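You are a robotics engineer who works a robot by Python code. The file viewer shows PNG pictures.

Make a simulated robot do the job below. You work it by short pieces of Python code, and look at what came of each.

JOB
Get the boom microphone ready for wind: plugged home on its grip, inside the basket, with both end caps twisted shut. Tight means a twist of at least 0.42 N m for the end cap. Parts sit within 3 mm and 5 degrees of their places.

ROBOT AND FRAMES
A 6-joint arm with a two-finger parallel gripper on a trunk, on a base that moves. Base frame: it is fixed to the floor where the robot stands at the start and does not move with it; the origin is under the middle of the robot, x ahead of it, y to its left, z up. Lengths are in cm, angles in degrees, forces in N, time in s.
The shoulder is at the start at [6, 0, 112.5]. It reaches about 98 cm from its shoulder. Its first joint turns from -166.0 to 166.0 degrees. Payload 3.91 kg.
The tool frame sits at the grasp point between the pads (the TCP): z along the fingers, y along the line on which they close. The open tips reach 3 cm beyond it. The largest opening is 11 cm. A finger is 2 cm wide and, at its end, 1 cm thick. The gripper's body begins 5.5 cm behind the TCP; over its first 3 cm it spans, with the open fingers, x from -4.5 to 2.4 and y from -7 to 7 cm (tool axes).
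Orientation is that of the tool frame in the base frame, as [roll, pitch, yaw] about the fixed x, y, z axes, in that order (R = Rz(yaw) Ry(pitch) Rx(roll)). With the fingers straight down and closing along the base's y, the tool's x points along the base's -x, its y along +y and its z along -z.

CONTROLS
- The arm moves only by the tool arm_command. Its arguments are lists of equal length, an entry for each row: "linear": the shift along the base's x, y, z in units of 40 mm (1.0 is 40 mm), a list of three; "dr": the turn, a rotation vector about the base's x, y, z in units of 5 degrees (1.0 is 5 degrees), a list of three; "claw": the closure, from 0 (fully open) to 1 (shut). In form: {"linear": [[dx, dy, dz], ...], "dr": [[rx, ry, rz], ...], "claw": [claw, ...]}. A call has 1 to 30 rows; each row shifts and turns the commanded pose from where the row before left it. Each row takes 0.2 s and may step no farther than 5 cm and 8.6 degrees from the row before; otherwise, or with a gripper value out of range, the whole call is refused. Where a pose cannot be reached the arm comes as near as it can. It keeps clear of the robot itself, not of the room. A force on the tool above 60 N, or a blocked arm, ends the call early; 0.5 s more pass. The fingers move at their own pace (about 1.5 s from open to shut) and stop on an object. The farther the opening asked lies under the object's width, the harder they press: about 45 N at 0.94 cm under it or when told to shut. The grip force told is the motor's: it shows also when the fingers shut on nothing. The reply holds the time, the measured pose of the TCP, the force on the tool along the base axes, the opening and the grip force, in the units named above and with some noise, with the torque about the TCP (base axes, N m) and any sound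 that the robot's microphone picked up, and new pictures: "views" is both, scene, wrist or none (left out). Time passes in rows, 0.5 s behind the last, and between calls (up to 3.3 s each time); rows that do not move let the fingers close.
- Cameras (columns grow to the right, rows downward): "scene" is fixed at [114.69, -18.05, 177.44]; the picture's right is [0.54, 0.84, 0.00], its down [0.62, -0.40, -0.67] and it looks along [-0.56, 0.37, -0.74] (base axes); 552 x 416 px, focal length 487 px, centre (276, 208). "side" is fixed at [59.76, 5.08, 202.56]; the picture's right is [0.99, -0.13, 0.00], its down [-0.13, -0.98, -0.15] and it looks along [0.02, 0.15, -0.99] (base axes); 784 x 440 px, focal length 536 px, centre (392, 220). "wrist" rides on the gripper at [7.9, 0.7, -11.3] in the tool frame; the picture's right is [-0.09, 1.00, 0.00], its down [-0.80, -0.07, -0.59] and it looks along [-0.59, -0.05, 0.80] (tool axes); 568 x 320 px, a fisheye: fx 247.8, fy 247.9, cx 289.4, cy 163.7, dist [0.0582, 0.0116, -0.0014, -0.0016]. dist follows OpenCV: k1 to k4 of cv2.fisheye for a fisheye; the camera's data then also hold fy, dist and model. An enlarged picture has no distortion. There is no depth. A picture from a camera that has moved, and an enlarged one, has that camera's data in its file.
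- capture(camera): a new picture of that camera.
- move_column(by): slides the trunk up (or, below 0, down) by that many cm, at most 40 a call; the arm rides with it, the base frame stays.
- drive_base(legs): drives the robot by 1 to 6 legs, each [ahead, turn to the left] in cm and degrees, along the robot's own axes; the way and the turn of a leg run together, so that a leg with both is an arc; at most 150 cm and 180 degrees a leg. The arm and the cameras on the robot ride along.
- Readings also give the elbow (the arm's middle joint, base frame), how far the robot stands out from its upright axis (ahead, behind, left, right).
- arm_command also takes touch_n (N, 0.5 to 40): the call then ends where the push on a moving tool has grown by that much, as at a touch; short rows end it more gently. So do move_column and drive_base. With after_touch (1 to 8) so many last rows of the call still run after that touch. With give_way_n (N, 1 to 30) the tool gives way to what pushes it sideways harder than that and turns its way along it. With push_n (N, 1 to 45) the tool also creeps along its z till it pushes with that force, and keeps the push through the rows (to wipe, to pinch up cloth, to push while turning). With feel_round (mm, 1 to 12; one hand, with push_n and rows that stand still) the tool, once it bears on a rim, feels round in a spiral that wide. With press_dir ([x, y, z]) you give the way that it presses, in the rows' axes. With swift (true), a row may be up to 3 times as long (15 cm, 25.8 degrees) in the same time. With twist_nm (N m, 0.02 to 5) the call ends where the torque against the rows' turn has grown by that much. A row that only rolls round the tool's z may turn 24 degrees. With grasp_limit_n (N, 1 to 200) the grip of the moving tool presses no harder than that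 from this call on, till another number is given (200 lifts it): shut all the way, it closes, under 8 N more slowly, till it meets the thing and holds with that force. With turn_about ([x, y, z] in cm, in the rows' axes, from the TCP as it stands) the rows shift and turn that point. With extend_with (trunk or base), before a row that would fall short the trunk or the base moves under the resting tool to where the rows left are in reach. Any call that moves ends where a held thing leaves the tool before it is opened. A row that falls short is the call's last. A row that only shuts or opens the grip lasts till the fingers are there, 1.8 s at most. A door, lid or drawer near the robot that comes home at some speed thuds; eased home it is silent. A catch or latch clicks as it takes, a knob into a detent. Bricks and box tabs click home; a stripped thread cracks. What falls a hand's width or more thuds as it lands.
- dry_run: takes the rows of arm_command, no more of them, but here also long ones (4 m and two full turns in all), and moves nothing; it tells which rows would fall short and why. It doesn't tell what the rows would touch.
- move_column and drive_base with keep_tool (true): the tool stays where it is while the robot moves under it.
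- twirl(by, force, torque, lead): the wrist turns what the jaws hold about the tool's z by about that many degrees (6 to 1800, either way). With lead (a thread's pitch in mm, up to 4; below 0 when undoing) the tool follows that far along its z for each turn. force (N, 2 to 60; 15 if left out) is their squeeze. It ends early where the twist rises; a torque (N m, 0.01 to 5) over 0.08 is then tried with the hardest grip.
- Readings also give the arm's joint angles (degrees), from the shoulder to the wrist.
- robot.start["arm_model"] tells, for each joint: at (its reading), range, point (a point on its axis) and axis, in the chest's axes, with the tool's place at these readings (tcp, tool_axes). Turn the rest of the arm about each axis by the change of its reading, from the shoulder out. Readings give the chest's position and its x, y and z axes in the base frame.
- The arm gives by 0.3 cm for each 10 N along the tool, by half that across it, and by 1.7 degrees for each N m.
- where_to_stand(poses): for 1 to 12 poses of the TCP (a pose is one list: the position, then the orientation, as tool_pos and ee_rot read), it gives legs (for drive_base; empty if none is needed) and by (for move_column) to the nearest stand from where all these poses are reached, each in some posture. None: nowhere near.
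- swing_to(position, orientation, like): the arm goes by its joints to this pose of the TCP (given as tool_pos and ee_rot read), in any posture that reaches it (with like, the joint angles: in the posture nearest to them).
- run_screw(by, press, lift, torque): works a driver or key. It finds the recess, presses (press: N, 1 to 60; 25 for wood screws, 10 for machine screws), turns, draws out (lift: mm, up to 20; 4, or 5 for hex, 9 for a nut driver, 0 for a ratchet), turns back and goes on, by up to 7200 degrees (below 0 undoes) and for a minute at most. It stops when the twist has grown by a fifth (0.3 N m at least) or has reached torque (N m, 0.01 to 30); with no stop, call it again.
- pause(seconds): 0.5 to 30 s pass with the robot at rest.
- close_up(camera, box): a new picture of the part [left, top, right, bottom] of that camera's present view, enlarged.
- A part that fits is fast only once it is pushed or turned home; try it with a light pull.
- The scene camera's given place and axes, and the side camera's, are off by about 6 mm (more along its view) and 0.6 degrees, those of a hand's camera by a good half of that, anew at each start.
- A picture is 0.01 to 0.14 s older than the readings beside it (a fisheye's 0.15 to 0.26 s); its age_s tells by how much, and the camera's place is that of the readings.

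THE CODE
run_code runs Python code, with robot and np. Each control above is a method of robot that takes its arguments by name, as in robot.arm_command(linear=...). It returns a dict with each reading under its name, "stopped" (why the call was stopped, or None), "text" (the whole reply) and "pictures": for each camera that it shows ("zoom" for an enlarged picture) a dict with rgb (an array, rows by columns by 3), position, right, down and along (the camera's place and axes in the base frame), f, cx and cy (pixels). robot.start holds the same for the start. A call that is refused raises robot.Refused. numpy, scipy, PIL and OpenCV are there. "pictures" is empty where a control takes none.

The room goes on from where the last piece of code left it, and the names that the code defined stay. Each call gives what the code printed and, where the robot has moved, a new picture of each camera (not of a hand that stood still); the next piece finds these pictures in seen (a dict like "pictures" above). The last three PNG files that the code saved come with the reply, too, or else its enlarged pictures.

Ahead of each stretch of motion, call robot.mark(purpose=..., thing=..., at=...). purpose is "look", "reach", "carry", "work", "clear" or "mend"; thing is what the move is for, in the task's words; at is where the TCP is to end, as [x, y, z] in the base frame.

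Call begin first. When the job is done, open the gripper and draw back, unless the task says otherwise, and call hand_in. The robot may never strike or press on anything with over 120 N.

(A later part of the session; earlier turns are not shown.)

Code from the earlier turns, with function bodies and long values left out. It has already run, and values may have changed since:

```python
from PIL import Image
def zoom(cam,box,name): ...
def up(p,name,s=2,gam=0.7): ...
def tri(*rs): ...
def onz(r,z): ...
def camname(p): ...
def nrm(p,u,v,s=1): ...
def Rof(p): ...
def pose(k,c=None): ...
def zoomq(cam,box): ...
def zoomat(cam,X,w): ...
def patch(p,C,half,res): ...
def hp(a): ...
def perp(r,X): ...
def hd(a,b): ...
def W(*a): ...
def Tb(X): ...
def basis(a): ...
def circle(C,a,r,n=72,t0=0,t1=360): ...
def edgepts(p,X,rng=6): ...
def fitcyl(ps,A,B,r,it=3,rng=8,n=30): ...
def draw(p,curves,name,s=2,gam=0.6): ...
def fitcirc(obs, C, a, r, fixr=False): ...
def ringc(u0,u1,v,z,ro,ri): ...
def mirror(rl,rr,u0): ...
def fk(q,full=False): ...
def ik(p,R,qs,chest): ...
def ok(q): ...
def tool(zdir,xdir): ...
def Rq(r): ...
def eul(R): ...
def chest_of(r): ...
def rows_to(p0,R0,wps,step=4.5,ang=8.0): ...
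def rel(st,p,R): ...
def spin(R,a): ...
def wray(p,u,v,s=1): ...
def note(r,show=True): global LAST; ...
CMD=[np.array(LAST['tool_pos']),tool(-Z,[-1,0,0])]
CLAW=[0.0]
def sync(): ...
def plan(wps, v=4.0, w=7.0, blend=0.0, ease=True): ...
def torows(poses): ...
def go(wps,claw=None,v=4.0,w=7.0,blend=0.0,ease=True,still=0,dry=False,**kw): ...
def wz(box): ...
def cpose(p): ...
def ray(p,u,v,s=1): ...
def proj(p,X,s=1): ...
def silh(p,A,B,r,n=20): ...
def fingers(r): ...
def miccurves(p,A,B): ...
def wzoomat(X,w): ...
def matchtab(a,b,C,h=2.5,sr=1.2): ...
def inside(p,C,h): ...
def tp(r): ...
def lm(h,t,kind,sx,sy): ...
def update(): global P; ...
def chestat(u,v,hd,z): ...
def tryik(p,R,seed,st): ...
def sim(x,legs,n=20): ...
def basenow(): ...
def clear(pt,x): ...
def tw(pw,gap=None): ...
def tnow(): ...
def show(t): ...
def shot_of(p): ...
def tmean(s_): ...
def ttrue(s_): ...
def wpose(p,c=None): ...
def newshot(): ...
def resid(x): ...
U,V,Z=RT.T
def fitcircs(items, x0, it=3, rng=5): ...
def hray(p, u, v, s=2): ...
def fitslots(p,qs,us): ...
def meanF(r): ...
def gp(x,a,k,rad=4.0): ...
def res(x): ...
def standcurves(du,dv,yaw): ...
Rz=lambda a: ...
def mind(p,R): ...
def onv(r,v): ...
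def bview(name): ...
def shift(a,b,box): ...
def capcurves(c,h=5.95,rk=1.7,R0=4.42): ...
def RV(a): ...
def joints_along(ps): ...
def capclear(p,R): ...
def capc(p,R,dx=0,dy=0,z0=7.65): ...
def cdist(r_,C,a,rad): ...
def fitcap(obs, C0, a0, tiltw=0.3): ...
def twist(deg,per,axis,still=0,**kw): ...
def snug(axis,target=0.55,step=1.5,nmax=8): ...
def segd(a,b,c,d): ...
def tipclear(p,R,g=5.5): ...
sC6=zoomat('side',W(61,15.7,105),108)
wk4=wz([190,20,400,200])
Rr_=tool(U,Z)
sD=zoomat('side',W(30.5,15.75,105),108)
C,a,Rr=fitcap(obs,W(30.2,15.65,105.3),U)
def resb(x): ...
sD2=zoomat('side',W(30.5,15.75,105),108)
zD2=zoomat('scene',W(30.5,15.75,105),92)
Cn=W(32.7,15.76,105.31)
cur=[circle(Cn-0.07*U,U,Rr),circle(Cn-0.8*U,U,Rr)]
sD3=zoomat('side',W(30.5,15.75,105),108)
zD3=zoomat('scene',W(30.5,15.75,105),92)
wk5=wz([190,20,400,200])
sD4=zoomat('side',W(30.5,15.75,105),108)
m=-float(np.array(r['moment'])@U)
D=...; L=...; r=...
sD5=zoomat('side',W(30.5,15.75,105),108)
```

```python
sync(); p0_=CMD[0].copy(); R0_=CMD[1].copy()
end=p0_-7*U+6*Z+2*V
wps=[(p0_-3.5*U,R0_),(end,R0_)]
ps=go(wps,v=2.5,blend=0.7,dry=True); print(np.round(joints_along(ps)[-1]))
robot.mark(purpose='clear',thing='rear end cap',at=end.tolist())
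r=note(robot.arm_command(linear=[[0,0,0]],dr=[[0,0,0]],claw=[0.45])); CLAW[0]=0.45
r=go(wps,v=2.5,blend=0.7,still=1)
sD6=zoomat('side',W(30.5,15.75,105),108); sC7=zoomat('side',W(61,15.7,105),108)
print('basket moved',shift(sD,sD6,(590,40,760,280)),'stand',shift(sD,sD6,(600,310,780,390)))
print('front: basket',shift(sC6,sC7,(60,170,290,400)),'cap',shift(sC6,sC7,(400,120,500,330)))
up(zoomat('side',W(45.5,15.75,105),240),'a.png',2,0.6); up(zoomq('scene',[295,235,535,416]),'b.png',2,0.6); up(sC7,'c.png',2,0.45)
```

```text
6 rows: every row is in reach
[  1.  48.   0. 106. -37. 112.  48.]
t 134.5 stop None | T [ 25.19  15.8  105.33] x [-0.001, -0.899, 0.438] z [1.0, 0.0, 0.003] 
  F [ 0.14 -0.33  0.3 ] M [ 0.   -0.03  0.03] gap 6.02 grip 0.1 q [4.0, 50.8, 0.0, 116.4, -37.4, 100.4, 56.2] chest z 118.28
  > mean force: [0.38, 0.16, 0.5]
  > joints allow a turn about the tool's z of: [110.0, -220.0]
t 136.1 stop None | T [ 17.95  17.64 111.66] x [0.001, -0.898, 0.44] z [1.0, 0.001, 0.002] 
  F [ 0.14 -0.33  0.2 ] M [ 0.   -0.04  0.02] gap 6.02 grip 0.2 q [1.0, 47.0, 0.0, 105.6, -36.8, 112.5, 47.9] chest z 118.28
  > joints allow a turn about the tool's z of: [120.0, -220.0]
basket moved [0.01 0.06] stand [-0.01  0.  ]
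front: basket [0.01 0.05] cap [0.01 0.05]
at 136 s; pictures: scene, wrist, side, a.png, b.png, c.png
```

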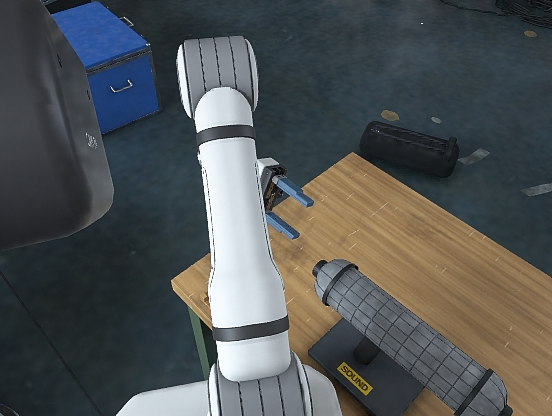

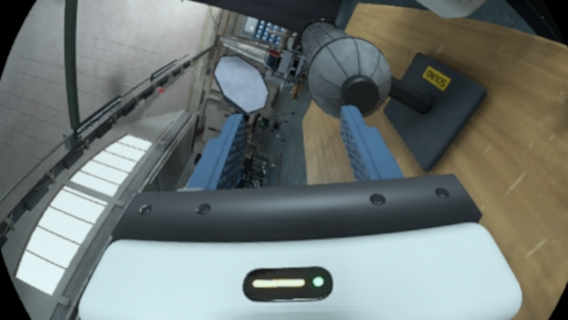

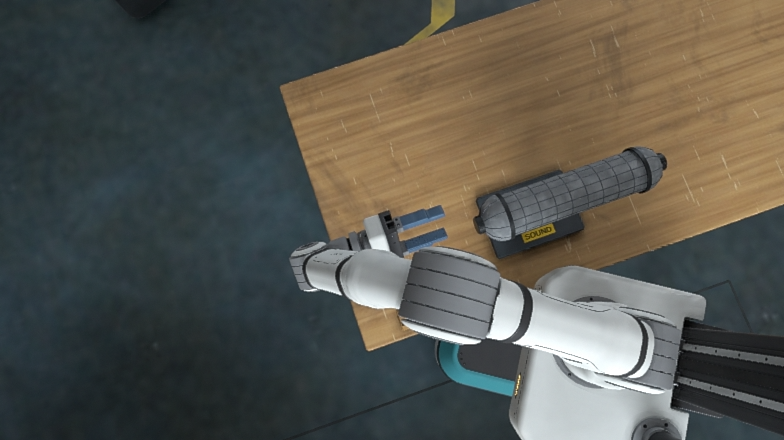

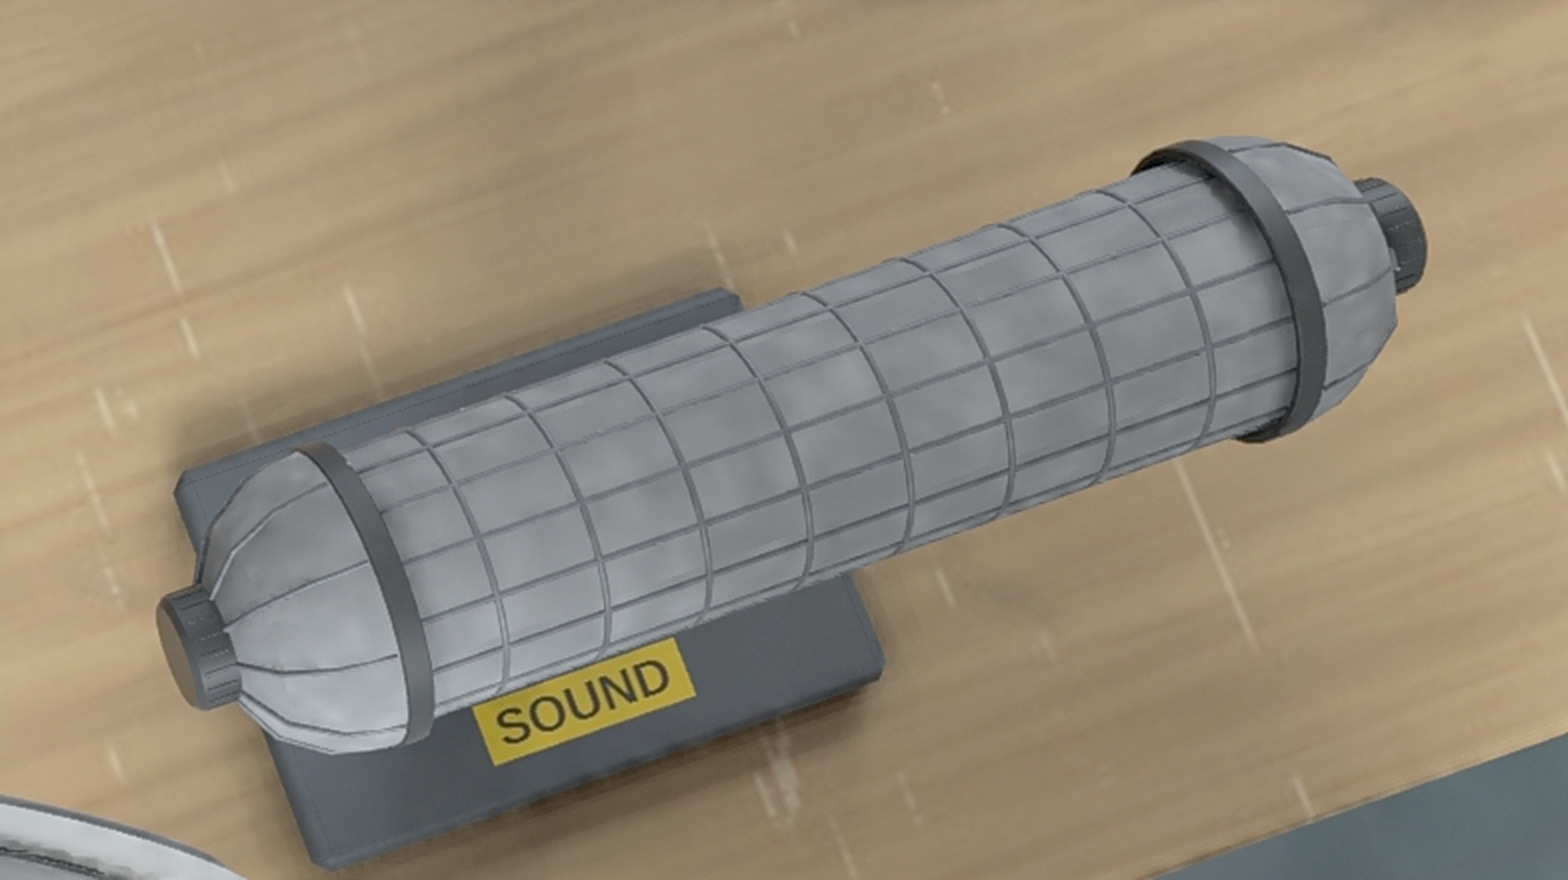

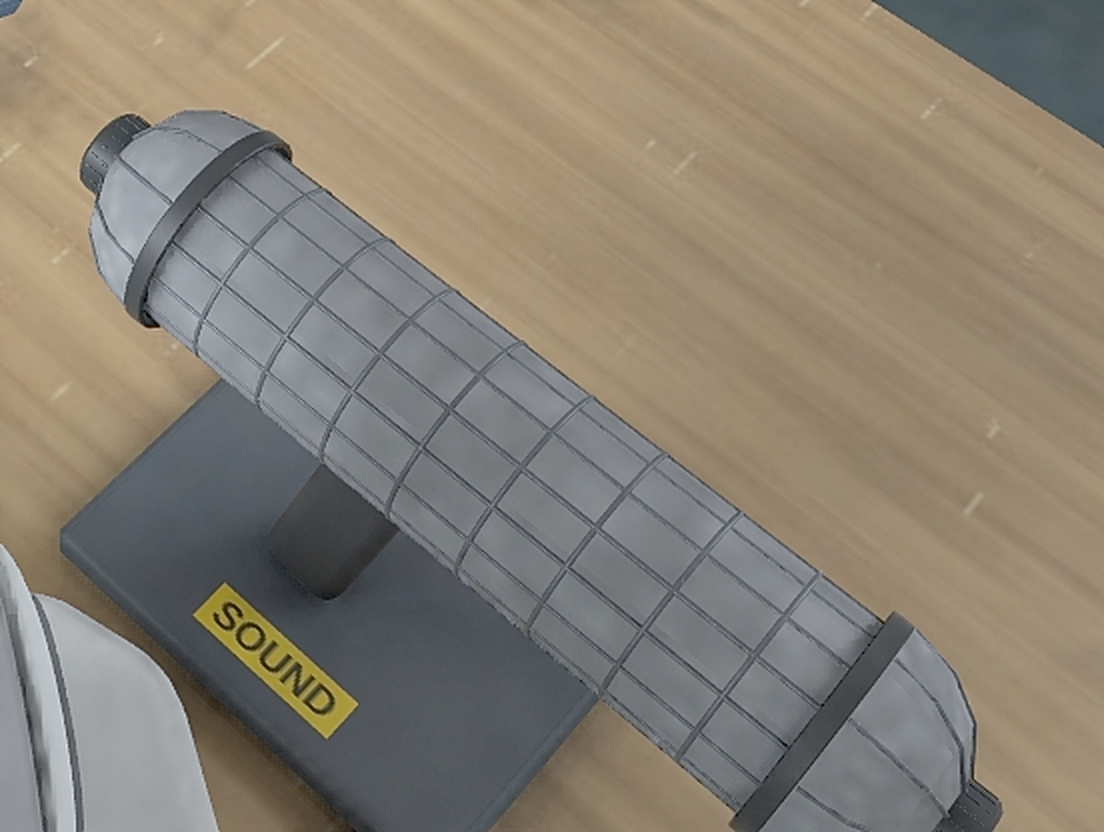

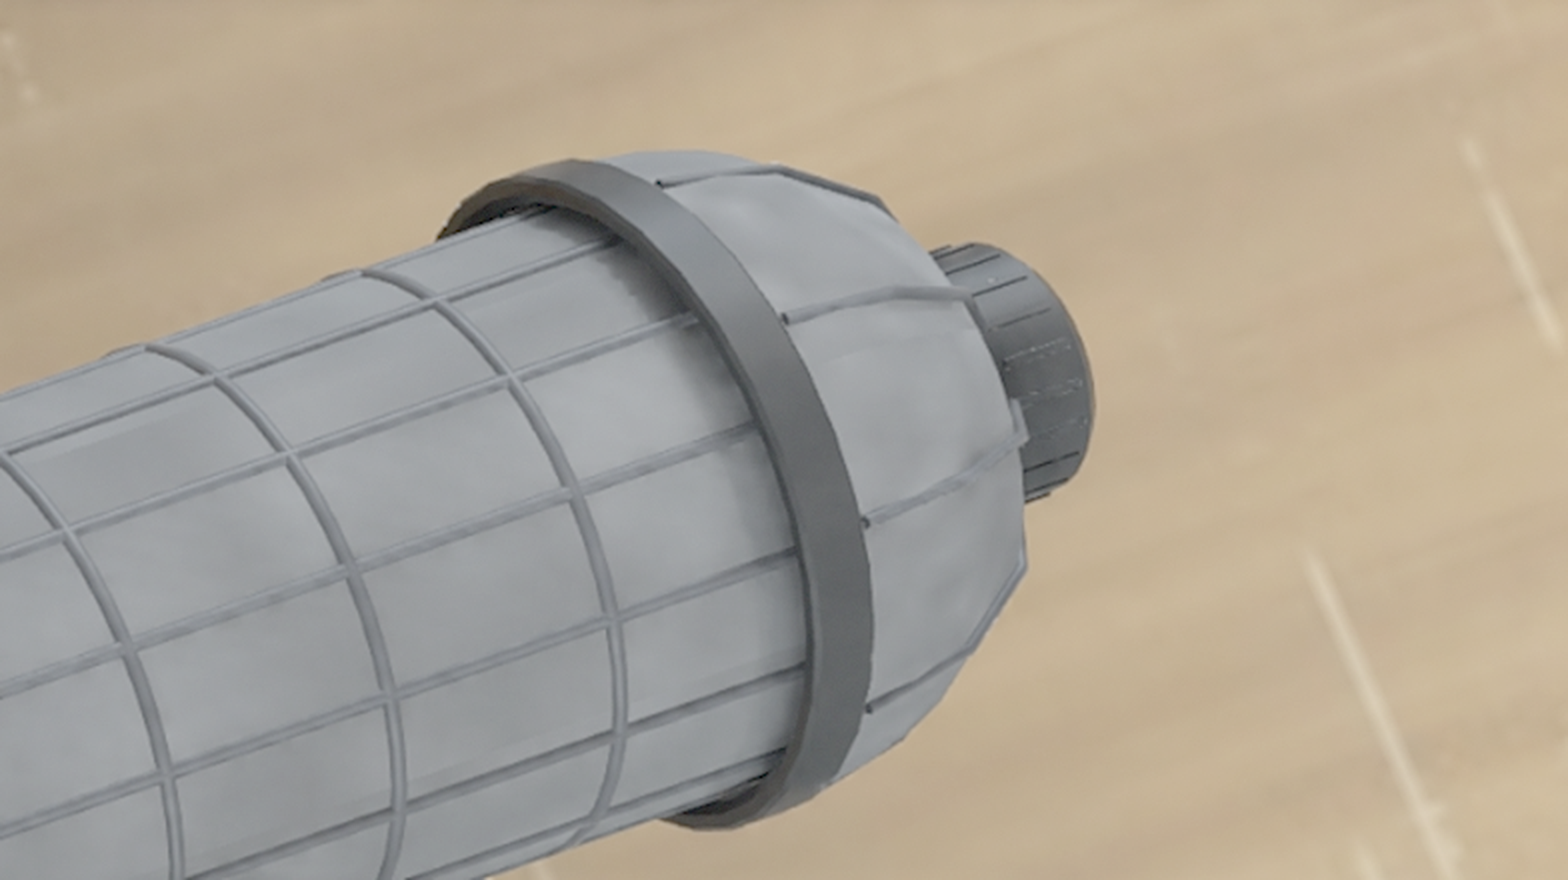

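Request:
hand_in()

```text
Handed in.
```

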